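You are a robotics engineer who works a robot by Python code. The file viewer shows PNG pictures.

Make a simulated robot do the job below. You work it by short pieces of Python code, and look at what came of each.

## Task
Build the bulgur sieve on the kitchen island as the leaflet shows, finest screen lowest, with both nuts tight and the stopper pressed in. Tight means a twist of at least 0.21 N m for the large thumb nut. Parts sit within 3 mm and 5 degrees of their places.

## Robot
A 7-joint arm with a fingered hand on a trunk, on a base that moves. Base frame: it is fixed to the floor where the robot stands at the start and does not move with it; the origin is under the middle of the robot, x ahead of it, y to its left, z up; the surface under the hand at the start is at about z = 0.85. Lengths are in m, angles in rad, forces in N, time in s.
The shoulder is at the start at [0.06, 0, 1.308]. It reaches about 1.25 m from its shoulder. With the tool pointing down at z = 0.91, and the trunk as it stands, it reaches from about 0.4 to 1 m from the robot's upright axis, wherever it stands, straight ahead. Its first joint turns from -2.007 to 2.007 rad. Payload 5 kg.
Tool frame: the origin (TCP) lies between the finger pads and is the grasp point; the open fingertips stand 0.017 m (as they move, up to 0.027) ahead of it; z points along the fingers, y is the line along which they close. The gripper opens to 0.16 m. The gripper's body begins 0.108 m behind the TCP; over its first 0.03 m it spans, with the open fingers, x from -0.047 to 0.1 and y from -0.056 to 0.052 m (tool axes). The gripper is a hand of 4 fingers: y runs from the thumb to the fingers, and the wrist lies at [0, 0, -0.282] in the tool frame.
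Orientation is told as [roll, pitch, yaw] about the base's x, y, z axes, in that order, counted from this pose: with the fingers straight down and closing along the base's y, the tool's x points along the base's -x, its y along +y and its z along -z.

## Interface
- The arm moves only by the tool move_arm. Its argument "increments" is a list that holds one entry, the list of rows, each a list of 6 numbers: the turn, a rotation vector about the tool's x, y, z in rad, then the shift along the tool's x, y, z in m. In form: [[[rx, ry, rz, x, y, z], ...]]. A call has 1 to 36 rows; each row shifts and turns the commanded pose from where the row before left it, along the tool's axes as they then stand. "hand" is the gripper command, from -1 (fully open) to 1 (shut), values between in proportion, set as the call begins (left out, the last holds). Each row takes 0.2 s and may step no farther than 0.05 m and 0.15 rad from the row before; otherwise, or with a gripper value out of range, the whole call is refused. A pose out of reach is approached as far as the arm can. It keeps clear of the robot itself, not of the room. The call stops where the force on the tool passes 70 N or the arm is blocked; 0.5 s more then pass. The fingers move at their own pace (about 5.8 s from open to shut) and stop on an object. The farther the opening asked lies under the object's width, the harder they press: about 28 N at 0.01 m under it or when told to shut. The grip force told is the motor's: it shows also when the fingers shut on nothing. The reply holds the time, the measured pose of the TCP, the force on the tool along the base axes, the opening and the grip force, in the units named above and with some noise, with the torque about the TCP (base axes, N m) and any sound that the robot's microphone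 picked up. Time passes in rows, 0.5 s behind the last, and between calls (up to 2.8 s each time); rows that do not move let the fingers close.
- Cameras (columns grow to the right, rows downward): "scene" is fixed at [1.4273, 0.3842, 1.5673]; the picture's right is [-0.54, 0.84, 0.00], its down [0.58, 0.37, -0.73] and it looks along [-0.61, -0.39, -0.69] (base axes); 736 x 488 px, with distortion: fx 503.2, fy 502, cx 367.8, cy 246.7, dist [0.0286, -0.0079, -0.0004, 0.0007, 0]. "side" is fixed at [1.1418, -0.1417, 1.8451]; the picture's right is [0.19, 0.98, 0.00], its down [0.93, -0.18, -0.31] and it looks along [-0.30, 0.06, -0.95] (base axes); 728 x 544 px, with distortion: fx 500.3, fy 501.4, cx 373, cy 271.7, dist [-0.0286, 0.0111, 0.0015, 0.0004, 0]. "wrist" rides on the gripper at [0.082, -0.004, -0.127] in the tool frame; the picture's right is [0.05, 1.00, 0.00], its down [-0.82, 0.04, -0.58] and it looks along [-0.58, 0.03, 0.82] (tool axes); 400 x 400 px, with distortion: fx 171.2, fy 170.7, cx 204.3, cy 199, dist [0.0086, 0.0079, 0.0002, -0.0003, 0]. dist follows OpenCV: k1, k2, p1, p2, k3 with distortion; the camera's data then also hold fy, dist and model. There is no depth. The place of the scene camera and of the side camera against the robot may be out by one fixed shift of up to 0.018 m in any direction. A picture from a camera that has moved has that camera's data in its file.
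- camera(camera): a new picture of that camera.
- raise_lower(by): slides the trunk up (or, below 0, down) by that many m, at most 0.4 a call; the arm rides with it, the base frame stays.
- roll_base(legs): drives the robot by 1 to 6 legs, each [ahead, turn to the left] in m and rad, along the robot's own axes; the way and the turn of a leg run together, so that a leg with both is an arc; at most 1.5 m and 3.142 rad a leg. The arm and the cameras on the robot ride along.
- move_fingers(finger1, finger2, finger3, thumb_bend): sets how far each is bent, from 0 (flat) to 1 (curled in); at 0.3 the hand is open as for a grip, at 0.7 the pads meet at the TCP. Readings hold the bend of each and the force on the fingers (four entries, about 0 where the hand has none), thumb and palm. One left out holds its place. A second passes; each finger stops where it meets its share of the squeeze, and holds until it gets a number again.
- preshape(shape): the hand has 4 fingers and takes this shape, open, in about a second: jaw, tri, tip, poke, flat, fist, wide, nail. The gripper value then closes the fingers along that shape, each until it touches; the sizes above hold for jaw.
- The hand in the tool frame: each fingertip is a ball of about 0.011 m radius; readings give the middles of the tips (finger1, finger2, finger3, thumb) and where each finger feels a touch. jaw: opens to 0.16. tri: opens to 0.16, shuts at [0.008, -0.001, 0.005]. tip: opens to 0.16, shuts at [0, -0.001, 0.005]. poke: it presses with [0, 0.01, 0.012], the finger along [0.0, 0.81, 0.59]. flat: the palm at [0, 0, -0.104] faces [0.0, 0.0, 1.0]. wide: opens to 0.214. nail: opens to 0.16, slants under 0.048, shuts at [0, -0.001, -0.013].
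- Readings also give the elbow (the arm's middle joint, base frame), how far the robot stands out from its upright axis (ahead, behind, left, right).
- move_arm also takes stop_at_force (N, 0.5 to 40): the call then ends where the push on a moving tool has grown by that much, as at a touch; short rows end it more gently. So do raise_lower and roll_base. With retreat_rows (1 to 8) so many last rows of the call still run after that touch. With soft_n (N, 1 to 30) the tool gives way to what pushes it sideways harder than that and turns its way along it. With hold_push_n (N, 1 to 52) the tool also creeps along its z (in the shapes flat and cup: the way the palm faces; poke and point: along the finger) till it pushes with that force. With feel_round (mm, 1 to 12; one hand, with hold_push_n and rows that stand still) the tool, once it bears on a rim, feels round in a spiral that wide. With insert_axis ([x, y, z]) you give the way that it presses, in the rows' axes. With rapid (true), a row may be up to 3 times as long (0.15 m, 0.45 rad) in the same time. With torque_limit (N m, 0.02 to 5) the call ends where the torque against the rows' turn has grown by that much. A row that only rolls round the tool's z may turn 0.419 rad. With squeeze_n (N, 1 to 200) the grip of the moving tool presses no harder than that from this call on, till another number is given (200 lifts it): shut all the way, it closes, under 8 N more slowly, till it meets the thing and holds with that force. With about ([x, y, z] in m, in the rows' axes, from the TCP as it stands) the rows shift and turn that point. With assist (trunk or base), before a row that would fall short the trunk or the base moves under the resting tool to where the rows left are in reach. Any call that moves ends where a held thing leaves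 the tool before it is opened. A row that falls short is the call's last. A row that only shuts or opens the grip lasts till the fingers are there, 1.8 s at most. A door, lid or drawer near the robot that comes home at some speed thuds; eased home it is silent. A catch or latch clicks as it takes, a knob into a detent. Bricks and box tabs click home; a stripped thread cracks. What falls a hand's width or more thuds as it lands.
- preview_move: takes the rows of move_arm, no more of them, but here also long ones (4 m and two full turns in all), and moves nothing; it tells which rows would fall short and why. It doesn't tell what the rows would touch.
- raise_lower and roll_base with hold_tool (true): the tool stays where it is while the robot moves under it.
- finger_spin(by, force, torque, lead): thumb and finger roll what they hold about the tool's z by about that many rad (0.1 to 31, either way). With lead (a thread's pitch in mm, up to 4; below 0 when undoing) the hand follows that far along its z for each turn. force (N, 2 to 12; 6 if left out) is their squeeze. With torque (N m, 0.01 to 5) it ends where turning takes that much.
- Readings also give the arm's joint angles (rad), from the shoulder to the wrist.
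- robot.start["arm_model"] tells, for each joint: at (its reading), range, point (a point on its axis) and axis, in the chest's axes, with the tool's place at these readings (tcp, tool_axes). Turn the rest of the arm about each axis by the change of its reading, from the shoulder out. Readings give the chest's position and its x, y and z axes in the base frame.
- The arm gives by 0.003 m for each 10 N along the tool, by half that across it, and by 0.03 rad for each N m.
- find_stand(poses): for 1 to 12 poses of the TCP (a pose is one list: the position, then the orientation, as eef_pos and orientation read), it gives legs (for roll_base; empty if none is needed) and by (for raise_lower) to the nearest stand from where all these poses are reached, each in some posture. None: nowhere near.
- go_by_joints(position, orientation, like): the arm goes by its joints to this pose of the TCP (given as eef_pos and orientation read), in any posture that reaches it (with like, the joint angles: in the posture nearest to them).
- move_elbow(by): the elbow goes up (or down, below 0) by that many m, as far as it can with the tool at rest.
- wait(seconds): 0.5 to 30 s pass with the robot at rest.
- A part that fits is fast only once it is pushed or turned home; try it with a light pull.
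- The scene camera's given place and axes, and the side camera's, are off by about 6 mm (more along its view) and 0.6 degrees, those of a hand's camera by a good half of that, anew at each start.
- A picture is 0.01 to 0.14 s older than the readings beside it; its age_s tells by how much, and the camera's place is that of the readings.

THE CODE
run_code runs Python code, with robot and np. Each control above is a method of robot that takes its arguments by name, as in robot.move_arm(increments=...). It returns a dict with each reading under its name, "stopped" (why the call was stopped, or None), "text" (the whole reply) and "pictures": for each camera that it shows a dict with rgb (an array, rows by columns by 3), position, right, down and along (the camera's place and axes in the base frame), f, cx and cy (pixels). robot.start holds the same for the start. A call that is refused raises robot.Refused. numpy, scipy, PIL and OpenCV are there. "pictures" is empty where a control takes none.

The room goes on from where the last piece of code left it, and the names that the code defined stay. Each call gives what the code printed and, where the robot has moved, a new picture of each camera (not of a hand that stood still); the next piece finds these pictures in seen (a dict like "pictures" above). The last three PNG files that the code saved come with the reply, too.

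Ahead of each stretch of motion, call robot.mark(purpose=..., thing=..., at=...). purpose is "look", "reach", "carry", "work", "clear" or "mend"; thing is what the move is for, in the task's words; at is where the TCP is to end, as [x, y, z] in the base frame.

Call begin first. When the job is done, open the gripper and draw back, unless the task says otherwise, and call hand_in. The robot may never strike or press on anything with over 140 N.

Request:
begin()

```text
The code runs in /workdir/runs/start0.
clock: 0.0
eef_pos: [0.6862, 0.269, 1.1824]
orientation: [0.001, -0.001, -0.001]
force: [1.2, 1.0, 1.0]
moment: [-0.02, -0.07, -0.01]
grip_width: 0.16
grasp_force: 0.0
shape: jaw
bend: [0.3, 0.3, 0.3, 0.3]
finger forces: [0.0, 0.1, 0.0, 0.1, 0.0, 0.0]
fingertips: [[0.0295, 0.0897, 0.0066], [-0.0002, 0.0907, 0.0065], [-0.0302, 0.089, 0.0066], [0.0002, -0.092, 0.0041]]
joint angles: [-0.3, 0.539, 0.143, 1.702, -0.094, 0.908, -1.091]
elbow: [0.3377, 0.0917, 1.7141]
trunk travel left (down, up): [-0.663, 0.327]
robot x, y, heading: [0.004, 0.0021, -0.001]
stands out: [0.753, 0.31, 0.371, 0.35]
chest position: [-0.0003, -0.0008, 1.3082]
chest axes: [[1.0, 0.0, -0.0001], [0.0, 1.0, -0.0002], [0.0001, 0.0002, 1.0]]
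at 0 s; pictures: scene, wrist, side
```

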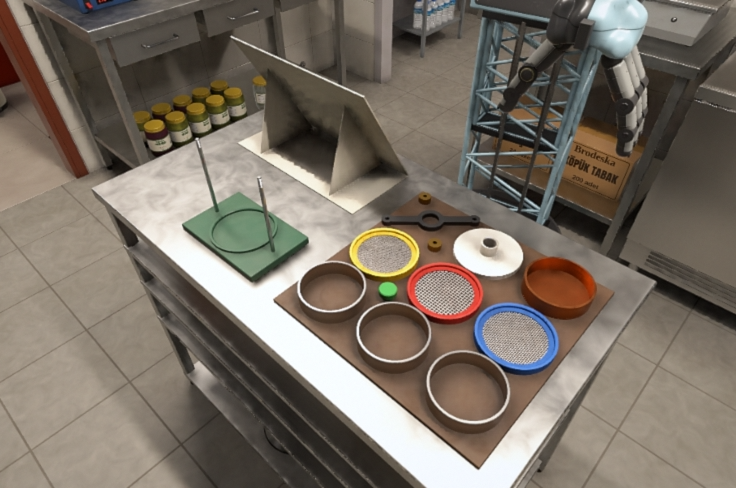

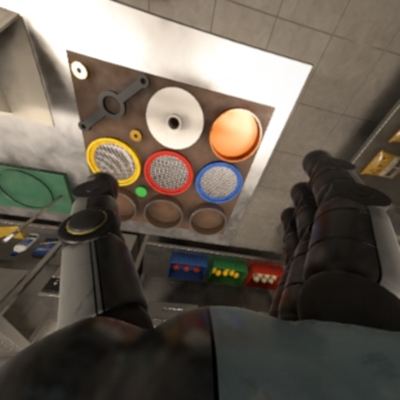

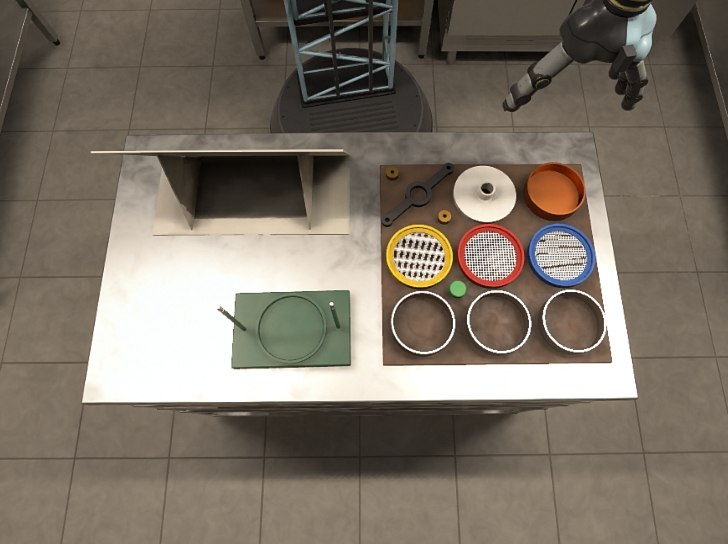

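```python
import cv2, os, json
from PIL import Image
S=robot.start
print(S.keys())
for k,v in S['pictures'].items():
    print(k,{a:(b if a!='rgb' else b.shape) for a,b in v.items()})
print(S['arm_model'])
def save(rgb,name,box=None,scale=1):
    im=Image.fromarray(np.asarray(rgb).astype(np.uint8))
    if box: im=im.crop(box)
    im=im.resize((int(im.width*scale),int(im.height*scale)),Image.BICUBIC)
    im.save(name)
P=S['pictures']
save(P['side']['rgb'],'a.png',(370,150,630,380),5)
save(P['scene']['rgb'],'b.png',(270,180,630,480),4)
save(P['wrist']['rgb'],'c.png',None,3)
```

```text
dict_keys(['stopped', 'text', 'clock', 'eef_pos', 'orientation', 'force', 'moment', 'grip_width', 'grasp_force', 'shape', 'bend', 'finger forces', 'fingertips', 'joint angles', 'elbow', 'trunk travel left (down, up)', 'robot x, y, heading', 'stands out', 'chest position', 'chest axes', 'pictures', 'arm_model'])
scene {'position': array([1.4273, 0.3842, 1.5673]), 'right': array([-0.5439,  0.8391,  0.    ]), 'down': array([ 0.5775,  0.3743, -0.7255]), 'along': array([-0.6088, -0.3946, -0.6882]), 'f': 503.2, 'cx': 367.8, 'cy': 246.7, 'fy': 502.0, 'dist': array([ 0.0286, -0.0079, -0.0004,  0.0007,  0.    ]), 'model': 'radial', 'age_s': 0.082, 'rgb': (488, 736, 3)}
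wrist {'position': array([0.6042, 0.2651, 1.3087]), 'right': array([-5.100e-02,  9.987e-01, -7.000e-04]), 'down': array([0.8155, 0.042 , 0.5772]), 'along': array([ 0.5765,  0.0289, -0.8166]), 'f': 171.2, 'cx': 204.3, 'cy': 199.0, 'fy': 170.7, 'dist': array([ 0.0086,  0.0079,  0.0002, -0.0003,  0.    ]), 'model': 'radial', 'age_s': 0.082, 'rgb': (400, 400, 3)}
side {'position': array([ 1.1418, -0.1417,  1.8451]), 'right': array([0.1917, 0.9815, 0.    ]), 'down': array([ 0.9337, -0.1823, -0.3081]), 'along': array([-0.3024,  0.059 , -0.9514]), 'f': 500.3, 'cx': 373.0, 'cy': 271.7, 'fy': 501.4, 'dist': array([-0.0286,  0.0111,  0.0015,  0.0004,  0.    ]), 'model': 'radial', 'age_s': 0.07, 'rgb': (544, 728, 3)}
{'at': [-0.29985, 0.53983, 0.14259, 1.701, -0.09338, 0.90722, -1.09066], 'range': [[-1.95477, 1.95477], [-0.31416, 2.70526], [-2.56563, 2.56563], [0.03491, 2.56563], [-2.86234, 2.86234], [-2.00713, 2.00713], [-3.00197, 3.00197]], 'point': [[0.0599, -0.0002, -0.0999], [0.0599, -0.0002, 0.0001], [0.1334, 0.0225, 0.1285], [0.3382, 0.0922, 0.4063], [0.4667, 0.1545, 0.3494], [0.6857, 0.2685, 0.1565], [0.6857, 0.2685, 0.0865]], 'axis': [[0.0001, 0.0002, -1.0], [-0.2954, 0.9554, 0.0001], [0.491, 0.1517, 0.8578], [-0.409, 0.9096, 0.0732], [0.699, 0.3638, -0.6157], [-0.4619, 0.8869, -0.0003], [0.0004, -0.0001, -1.0]], 'slides': [False, False, False, False, False, False, False], 'tcp': [0.6858, 0.2685, -0.1252], 'tool_axes': [[-1.0, 0.0, -0.0004], [0.0, 1.0, -0.0001], [0.0004, -0.0001, -1.0]]}
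at 0 s; pictures: a.png, b.png, c.png
```

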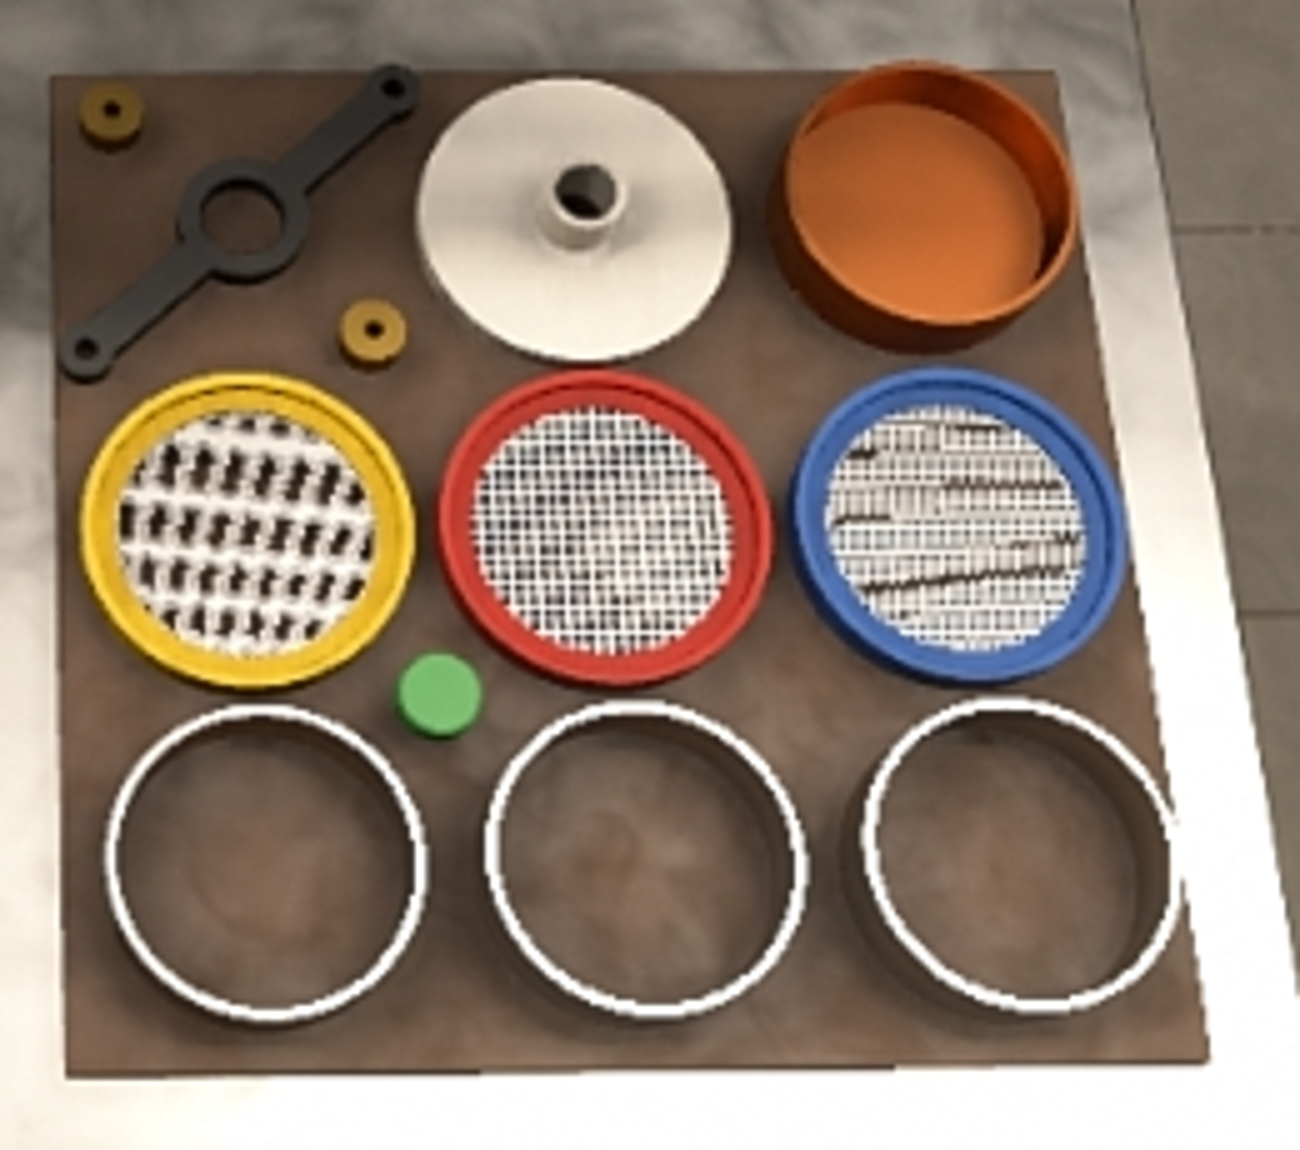

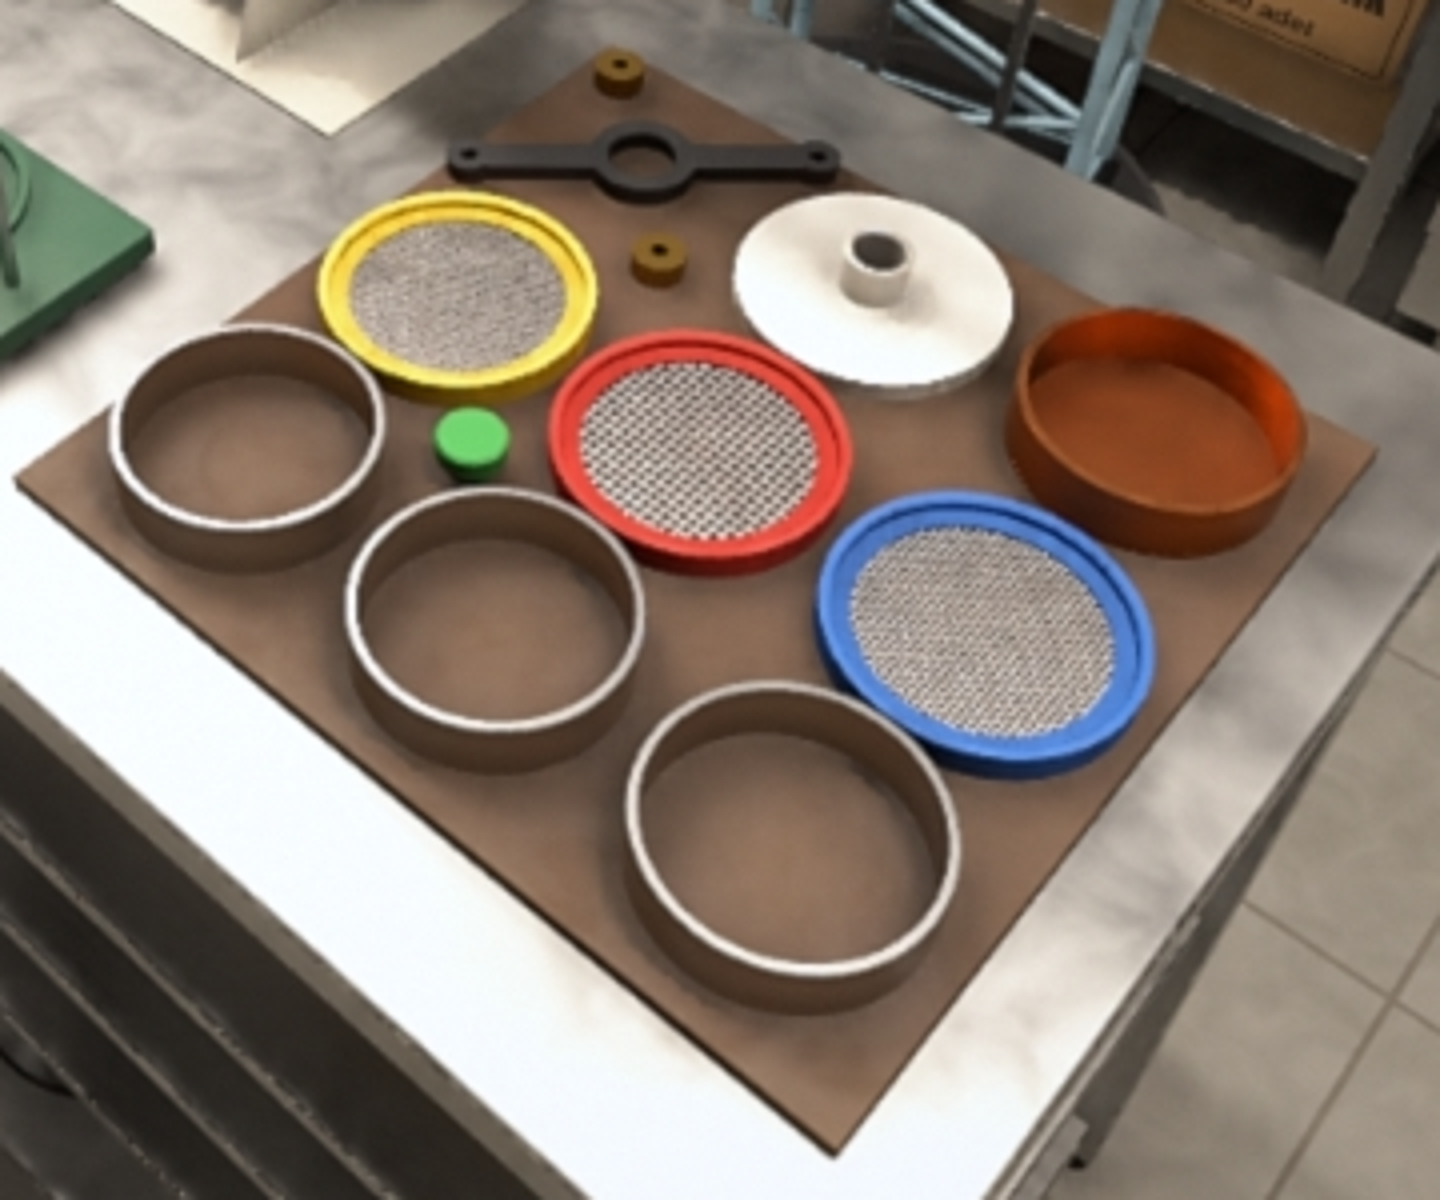

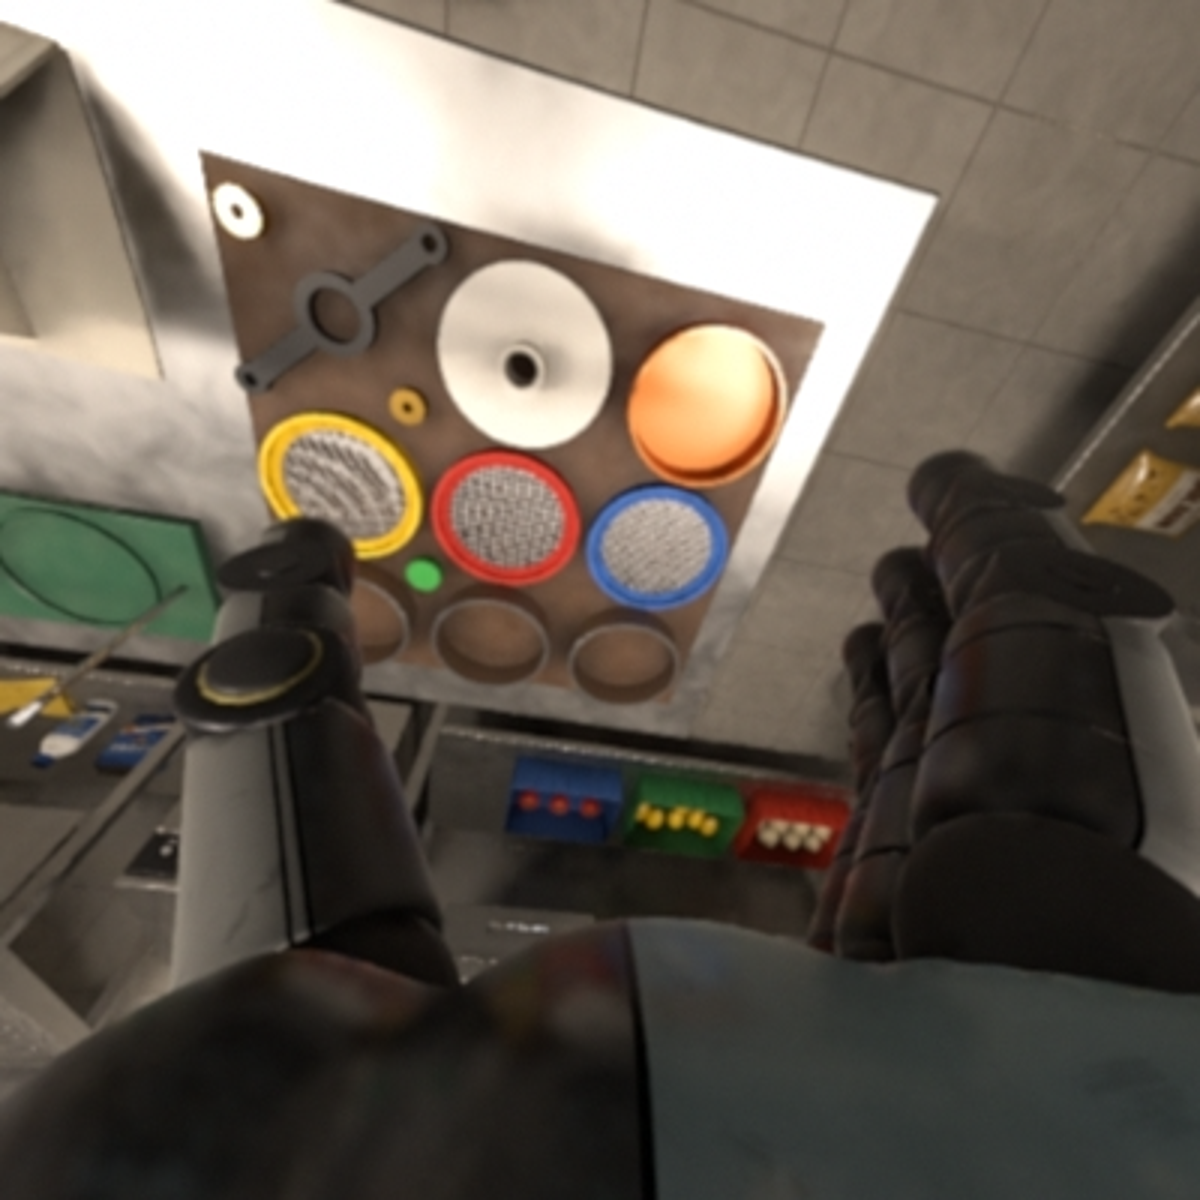

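```python
from scipy.spatial.transform import Rotation as Rot
from scipy.optimize import least_squares
np.set_printoptions(precision=4,suppress=True,linewidth=160)
def Kof(c): return np.array([[c['f'],0,c['cx']],[0,c['fy'],c['cy']],[0,0,1.]])
def Rof(c): return np.array([c['right'],c['down'],c['along']])
def ray(c,uv):
    uv=np.atleast_2d(np.array(uv,float))
    n=cv2.undistortPoints(uv.reshape(-1,1,2),Kof(c),np.array(c['dist'],float)).reshape(-1,2)
    d=np.c_[n,np.ones(len(n))]@Rof(c)
    return d/np.linalg.norm(d,axis=1)[:,None]
def proj(c,X):
    X=np.atleast_2d(np.array(X,float))
    q=(X-c['position'])@Rof(c).T
    x=q[:,0]/q[:,2];y=q[:,1]/q[:,2]
    k1,k2,p1,p2,k3=c['dist'];r2=x*x+y*y
    s=1+k1*r2+k2*r2*r2+k3*r2**3
    xd=x*s+2*p1*x*y+p2*(r2+2*x*x);yd=y*s+p1*(r2+2*y*y)+2*p2*x*y
    return np.c_[c['f']*xd+c['cx'],c['fy']*yd+c['cy']]
def onz(c,uv,z):
    d=ray(c,uv);t=(z-c['position'][2])/d[:,2]
    return c['position']+d*t[:,None]
def tri(obs):
    A=np.zeros((3,3));b=np.zeros(3)
    for c,uv in obs:
        d=ray(c,uv)[0];M=np.eye(3)-np.outer(d,d);A+=M;b+=M@c['position']
    X=np.linalg.solve(A,b)
    return X,[np.round(proj(c,X)[0]-uv,1) for c,uv in obs]
sc,sd,w0=P['scene'],P['side'],P['wrist']
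print('top L',tri([(sc,(231,37)),(sd,(91,152))]))
print('top R',tri([(sc,(364,96)),(sd,(345,152))]))
print('foot',tri([(sc,(352.5,213)),(sd,(350,233))]))
print('foot',tri([(sc,(238,143)),(sd,(153,234))]))
print('bot R',onz(sc,(408,175),0.85),onz(sd,(349,155),0.85))
print('mat',tri([(sc,(274.5,300)),(sd,(383.2,365))]))
print('mat',tri([(sc,(478.5,468)),(sd,(611.5,362))]))
print('mat',tri([(sc,(614,292)),(sd,(581,164)),(w0,(274,107.5))]))
print('mat',tri([(sd,(380,165)),(w0,(66.5,50))]))
print('rod1 top',tri([(sc,(197,139)),(sd,(219.5,307.5))]))
print('rod2 top',tri([(sc,(259,178)),(sd,(331,304))]))
print('rod1 bot',tri([(sc,(217,210)),(sd,(245,330))]))
print('rod2 bot',tri([(sc,(273,250)),(sd,(337,327))]))
save(P['side']['rgb'],'a.png',(80,130,370,380),5)
save(P['scene']['rgb'],'b.png',(160,20,420,300),5)
```

```text
top L (array([ 0.6113, -0.5205,  1.1164]), [array([-0.3,  0.1]), array([ 0.2, -0.4])])
top R (array([ 0.6971, -0.1007,  1.1225]), [array([-1.4,  0.8]), array([ 0.8, -1.6])])
foot (array([ 0.7315, -0.1102,  0.8588]), [array([-1.2,  0.6]), array([ 0.6, -1.3])])
foot (array([ 0.6508, -0.5269,  0.8538]), [array([-0.6,  0.3]), array([ 0.3, -0.8])])
bot R [[ 0.5261 -0.0833  0.85  ]] [[ 0.5427 -0.0802  0.85  ]]
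mat (array([ 1.0148, -0.0946,  0.8529]), [array([-2.6,  1.1]), array([ 0.9, -2.4])])
mat (array([1.0974, 0.3482, 0.8589]), [array([-3.1,  1.5]), array([ 1.1, -2.1])])
mat (array([0.6574, 0.4297, 0.8546]), [array([-0.1,  2.7]), array([-0.7, -3.7]), array([-1.1,  2.1])])
mat (array([ 0.577 , -0.0157,  0.8433]), [array([-0.2, -0.2]), array([0.3, 0.3])])
rod1 top (array([ 0.8998, -0.3492,  1.0522]), [array([-1.1,  0.4]), array([ 0.5, -1.3])])
rod2 top (array([ 0.9275, -0.1691,  1.0483]), [array([-1.4,  0.6]), array([ 0.6, -1.5])])
rod1 bot (array([ 0.8999, -0.3496,  0.8761]), [array([-1.8,  0.7]), array([ 0.8, -2. ])])
rod2 bot (array([ 0.9269, -0.1705,  0.8712]), [array([-2.3,  0.9]), array([ 0.9, -2.3])])
at 0 s; pictures: a.png, b.png
```

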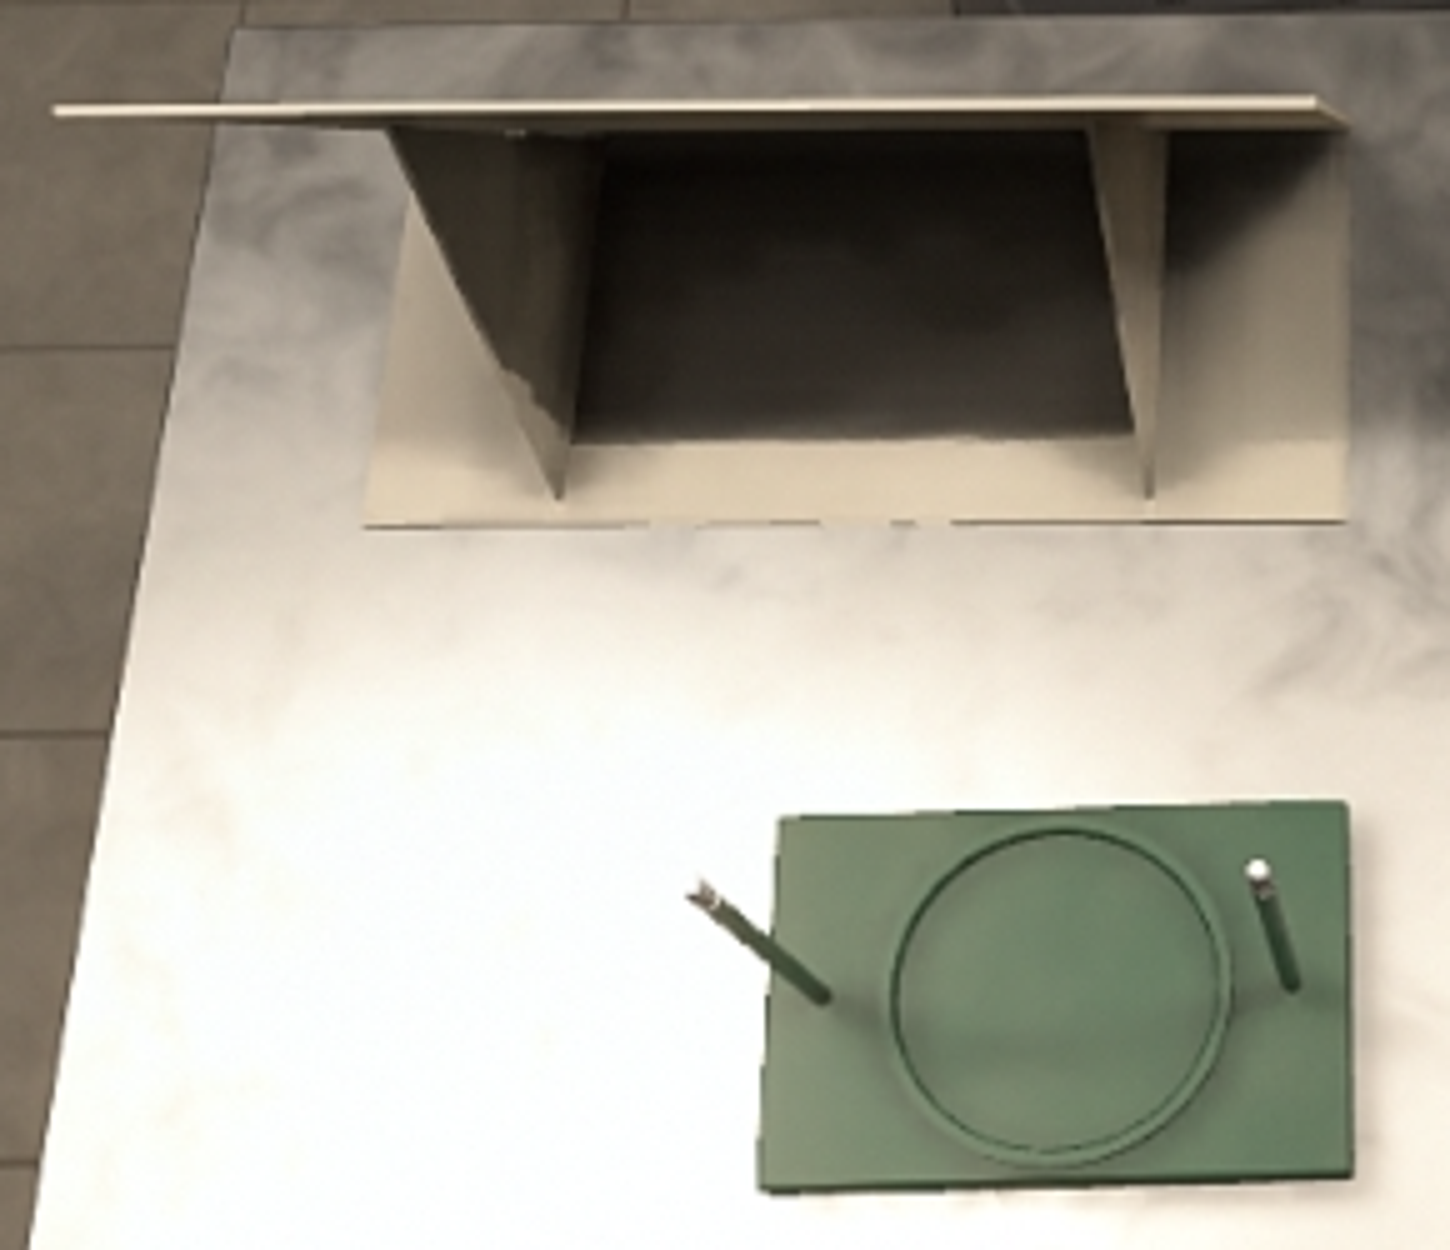

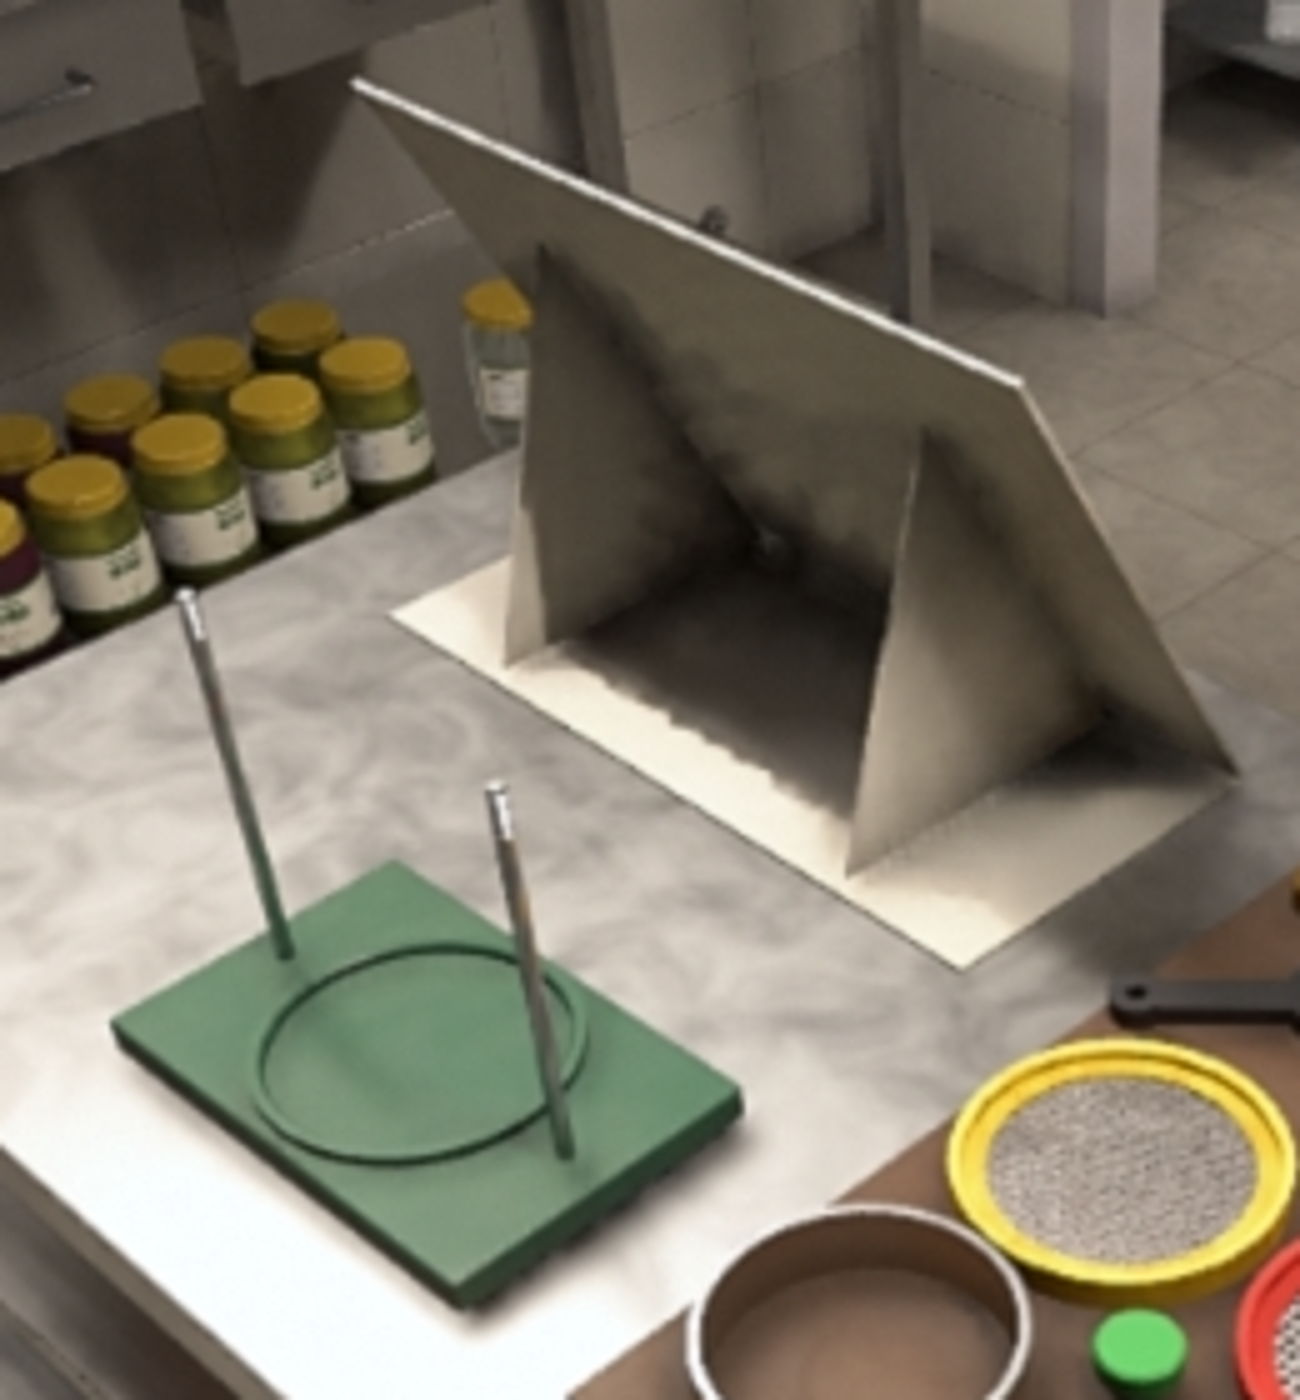

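```python
from scipy.spatial.transform import Slerp
from scipy.interpolate import PchipInterpolator
R0=np.diag([-1.,1,-1])
def Rrpy(o): return Rot.from_euler('xyz',o).as_matrix()@R0
def rpy(R): return Rot.from_matrix(R@R0).as_euler('xyz')
ST={'r':S}
LOG=[]
def cur():
    r=ST['r'];return np.array(r['eef_pos'],float),Rrpy(r['orientation'])
def rows_from(poses,p0,Ra):
    rows=[]
    for p,R in poses:
        rows.append(list(Rot.from_matrix(Ra.T@R).as_rotvec())+list(Ra.T@(p-p0)))
        p0,Ra=p,R
    return [[float(x) for x in r] for r in rows]
def path(p0,Ra,wps,vmax=0.042,wmax=0.13,blend=0.04,acc=0.018,vend=0.006):
    # wps: list of (p,R); corners rounded; eased speed
    ps=[np.array(p0,float)]+[np.array(w[0],float) for w in wps]
    Rs=[Ra]
    for w in wps: Rs.append(w[1] if w[1] is not None else Rs[-1])
    L=[max(np.linalg.norm(ps[i+1]-ps[i]),Rot.from_matrix(Rs[i].T@Rs[i+1]).magnitude()*vmax/wmax,1e-5) for i in range(len(wps))]
    s=np.r_[0,np.cumsum(L)];sl=Slerp(s,Rot.from_matrix(np.array(Rs)));ps=np.array(ps)
    def lin(t): return np.array([np.interp(t,s,ps[:,k]) for k in range(3)])
    def pos(t):
        for i in range(1,len(s)-1):
            b=min(blend,L[i-1]/2,L[i]/2)
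            if abs(t-s[i])<b:
                u=(t-s[i]+b)/(2*b)
                return (1-u)**2*lin(s[i]-b)+2*u*(1-u)*ps[i]+u*u*lin(s[i]+b)
        return lin(t)
    for n in range(1,200):
        v=np.array([min(vmax,acc*(i+1),vend+acc*0.7*(n-1-i)) for i in range(n)])
        if v.sum()>=s[-1]:break
    ts=np.minimum(np.cumsum(v)*s[-1]/v.sum(),s[-1])
    return [(pos(t),sl(t).as_matrix()) for t in ts]
def show(r,keys=('clock','eef_pos','orientation','force','moment','grip_width','grasp_force','finger forces')):
    print('stopped:',r.get('stopped'),'|',' | '.join(f"{k}={r.get(k)}" for k in keys))
Rt0=Rrpy(S['orientation']);pt0=np.array(S['eef_pos'])
camT_p=Rt0.T@(w0['position']-pt0);camT_R=Rof(w0)@Rt0
print(camT_p,camT_R)
def wcam(p,R):
    c=dict(w0);c['position']=p+R@camT_p;A=camT_R@R.T;c['right'],c['down'],c['along']=A;return c
LC=np.array([[0.611,-0.52,1.118],[0.697,-0.10,1.12],[0.54,-0.072,0.85],[0.456,-0.49,0.85]])
cen=LC.mean(0);n=np.cross(LC[1]-LC[0],LC[3]-LC[0]);n/=np.linalg.norm(n);print(cen,n)
up=(LC[0]-LC[3]);up/=np.linalg.norm(up)
for pitch,d,u in [(-0.55,0.24,0.08),(-0.65,0.25,0.06),(-0.75,0.25,0.03)]:
    R=Rrpy([0,pitch,-0.2-0.03]);cp=cen+n*d+up*u;p=cp-R@camT_p
    print(pitch,p,proj(wcam(p,R),LC).round(0).tolist(),'tcp dist',(p-cen)@n)
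R=Rrpy([0,-0.65,-0.23]);cp=cen+n*0.25+up*0.06;pL=cp-R@camT_p;RL=R
rows=rows_from(path(pt0,Rt0,[([0.55,0.0,1.18],Rrpy([0,-0.33,-0.12])),(pL,RL)],blend=0.12),pt0,Rt0)
print(len(rows));print(robot.preview_move(increments=[rows])['text'])
```

```text
[ 0.0819 -0.0039 -0.1264] [[ 0.052   0.9986  0.0016]
 [-0.816   0.0434 -0.5763]
 [-0.5757  0.0287  0.8172]]
[ 0.576  -0.2955  0.9845] [-0.8446  0.1705  0.5076]
-0.55 [ 0.5463 -0.2895  1.1103] [[54.0, 225.0], [353.0, 236.0], [398.0, -28.0], [21.0, -40.0]] tcp dist 0.08992875487834165
-0.65 [ 0.5336 -0.2872  1.112 ] [[65.0, 218.0], [344.0, 229.0], [417.0, -50.0], [6.0, -64.0]] tcp dist 0.10197729468832693
-0.75 [ 0.5229 -0.2853  1.1006] [[71.0, 218.0], [338.0, 229.0], [446.0, -71.0], [-18.0, -87.0]] tcp dist 0.10550380698649944
17
every row is in reach
fingertips at the last pose, as now bent (base frame): [[0.535, -0.196, 1.089], [0.558, -0.201, 1.107], [0.582, -0.207, 1.125], [0.515, -0.378, 1.11]]
at 0 s; pictures: scene, wrist, side
```

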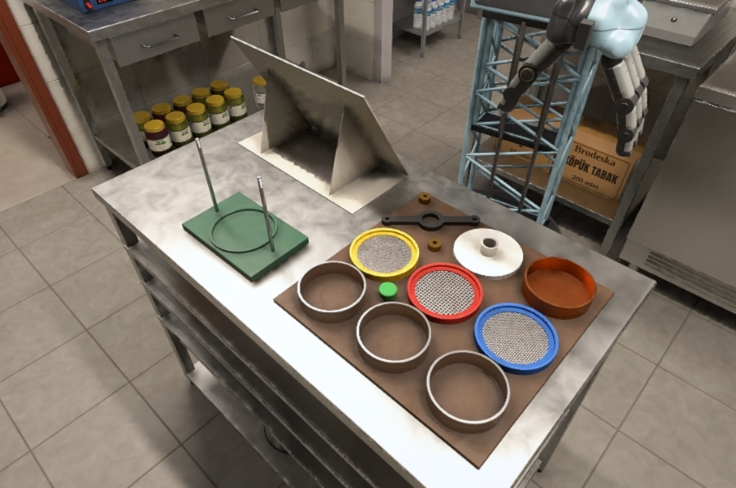

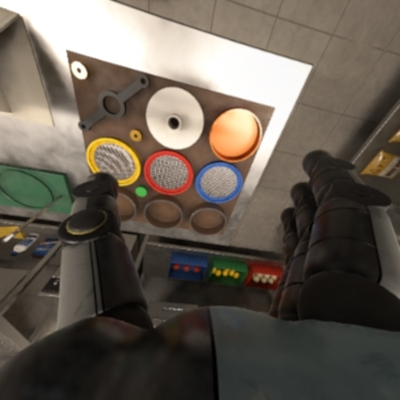

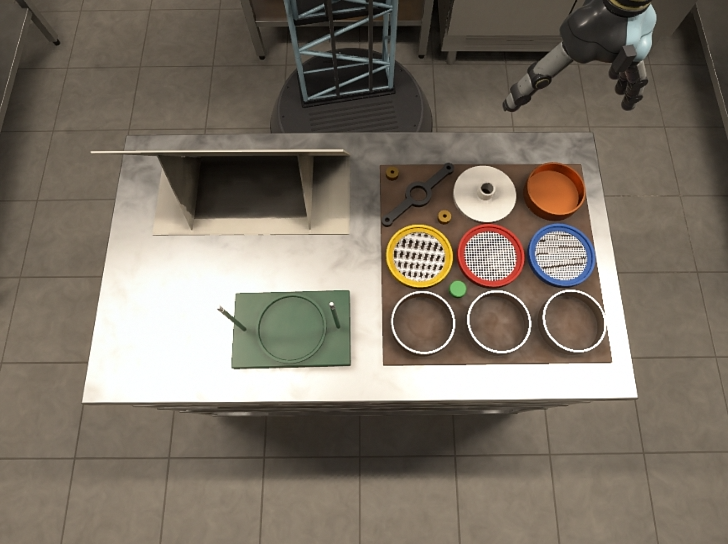

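```python
def grab(cam,n=3):
    cs=[robot.camera(camera=cam)['pictures'][cam] for i in range(n)]
    c=dict(cs[-1]);c['rgb']=np.mean([x['rgb'].astype(float) for x in cs],0).round().astype(np.uint8)
    for k in ('position','right','down','along'): c[k]=np.mean([x[k] for x in cs],0)
    return c
A0={k:grab(k,4) for k in ('scene','side','wrist')}
RL=Rrpy([0,-0.40,-0.21]);cp=cen+n*0.245+up*0.085;pL=cp-RL@camT_p
print(pL,proj(wcam(pL,RL),LC).round(0).tolist(),'tcp dist',(pL-cen)@n)
poses=path(pt0,Rt0,[([0.56,0.02,1.18],Rrpy([0,-0.2,-0.11])),(pL,RL)],blend=0.12)
print([round(float((p-cen)@n),3) for p,R in poses])
rows=rows_from(poses,pt0,Rt0)
robot.mark(purpose='look',thing='leaflet',at=[float(x) for x in pL])
r=robot.move_arm(increments=[rows]);ST['r']=r;print(r['text'])
A1={k:grab(k,4) for k in ('scene','side','wrist')};A1['r']=r
save(A1['wrist']['rgb'][::-1,::-1],'a.png',(0,120,400,400),4)
```

```text
[ 0.5341 -0.2841  1.0976] [[44.0, 248.0], [349.0, 259.0], [353.0, 42.0], [53.0, 25.0]] tcp dist 0.0946896344496145
[0.108, 0.115, 0.125, 0.134, 0.143, 0.149, 0.152, 0.153, 0.15, 0.144, 0.135, 0.126, 0.116, 0.107, 0.1, 0.096, 0.095]
clock: 4.0
eef_pos: [0.5349, -0.2862, 1.1005]
orientation: [-0.001, -0.395, -0.204]
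force: [0.6, 0.8, -0.7]
moment: [-0.05, 0.0, -0.02]
grip_width: 0.16
grasp_force: 0.0
shape: jaw
bend: [0.3, 0.3, 0.3, 0.3]
finger forces: [0.0, 0.0, 0.0, 0.0, 0.1, 0.0]
fingertips: [[0.0302, 0.0898, 0.0064], [-0.0004, 0.0903, 0.0067], [-0.0302, 0.0902, 0.0058], [0.0002, -0.092, 0.0041]]
joint angles: [0.941, 0.384, 0.356, 2.339, 0.361, 0.084, -2.353]
elbow: [0.2046, -0.171, 1.7564]
joints allow a turn about the tool's z of: [6.283, -2.269]
trunk travel left (down, up): [-0.663, 0.327]
robot x, y, heading: [0.004, 0.0021, -0.001]
stands out: [0.598, 0.31, 0.35, 0.396]
chest position: [-0.0004, -0.0012, 1.3082]
chest axes: [[1.0, 0.0, 0.0], [0.0, 1.0, 0.0002], [0.0, -0.0002, 1.0]]
at 4 s; pictures: scene, wrist, side, a.png
```

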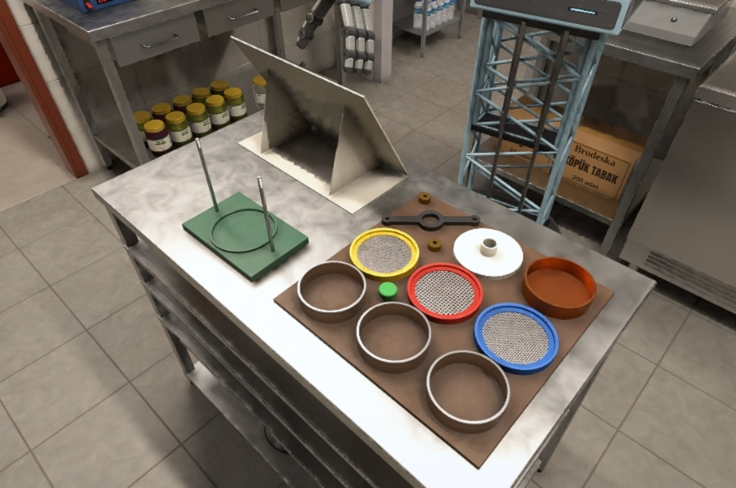

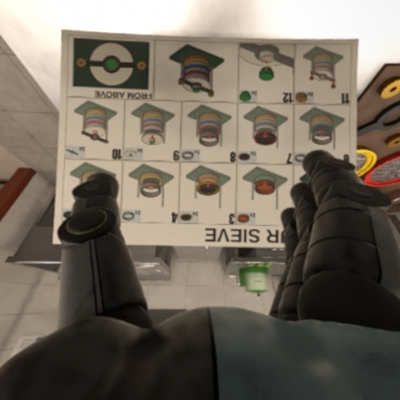

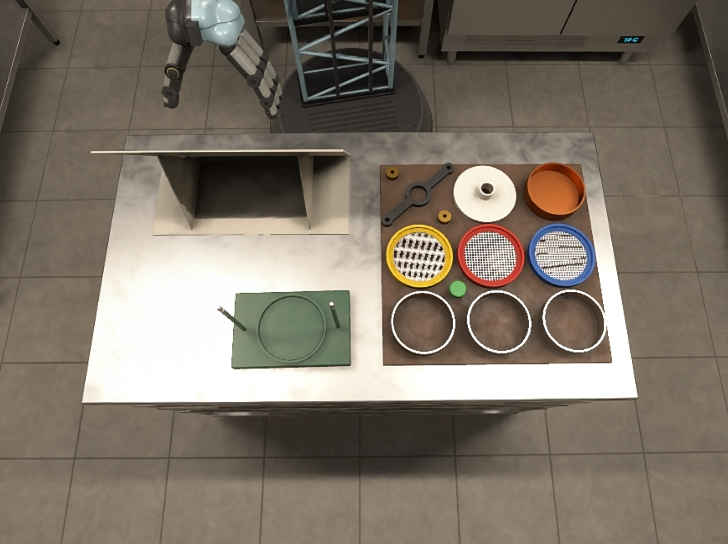

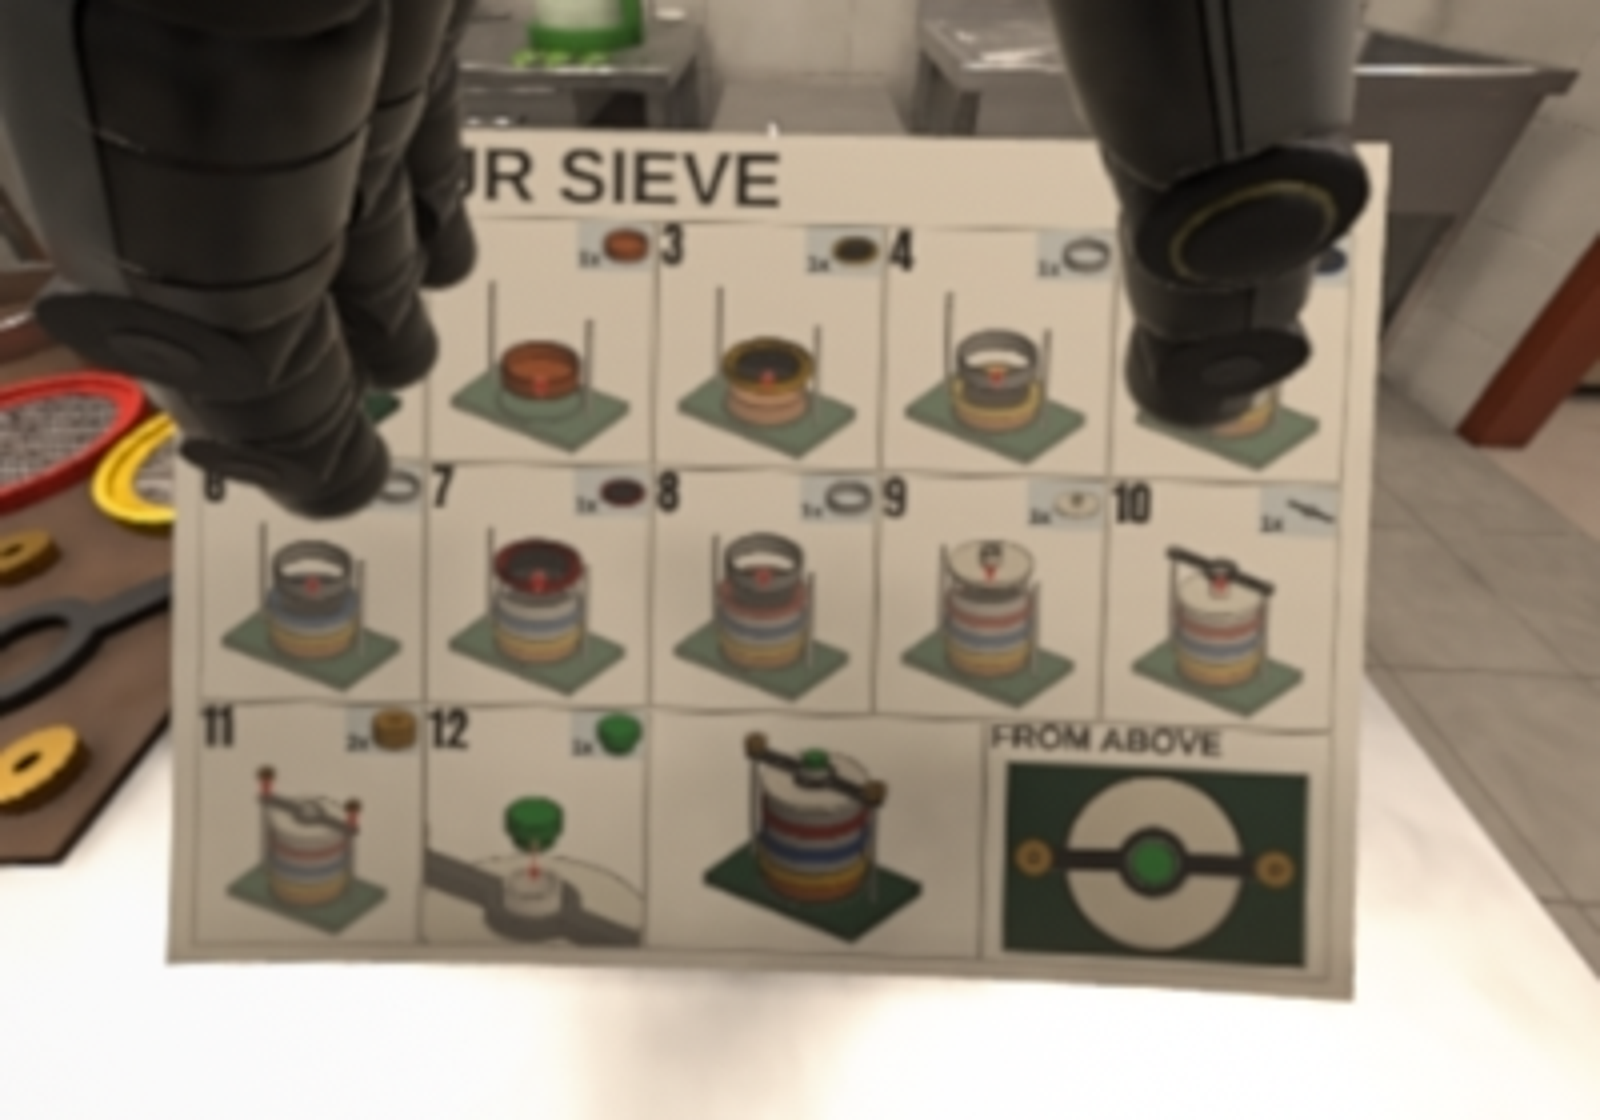

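```python
W=grab('wrist',12)
def sharp(rgb,box,scale,s=1.0,a=1.5):
    im=np.array(Image.fromarray(rgb).crop(box).resize((int((box[2]-box[0])*scale),int((box[3]-box[1])*scale)),Image.LANCZOS)).astype(float)
    b=cv2.GaussianBlur(im,(0,0),s*scale)
    return np.clip(im+a*(im-b),0,255).astype(np.uint8)
img=np.ascontiguousarray(W['rgb'][::-1,::-1])
Image.fromarray(sharp(img,(40,290,190,365),10)).save('a.png')
Image.fromarray(sharp(img,(170,290,340,370),9)).save('b.png')
Image.fromarray(sharp(img,(100,170,345,305),6)).save('c.png')
```

```text
at 4 s; pictures: a.png, b.png, c.png
```

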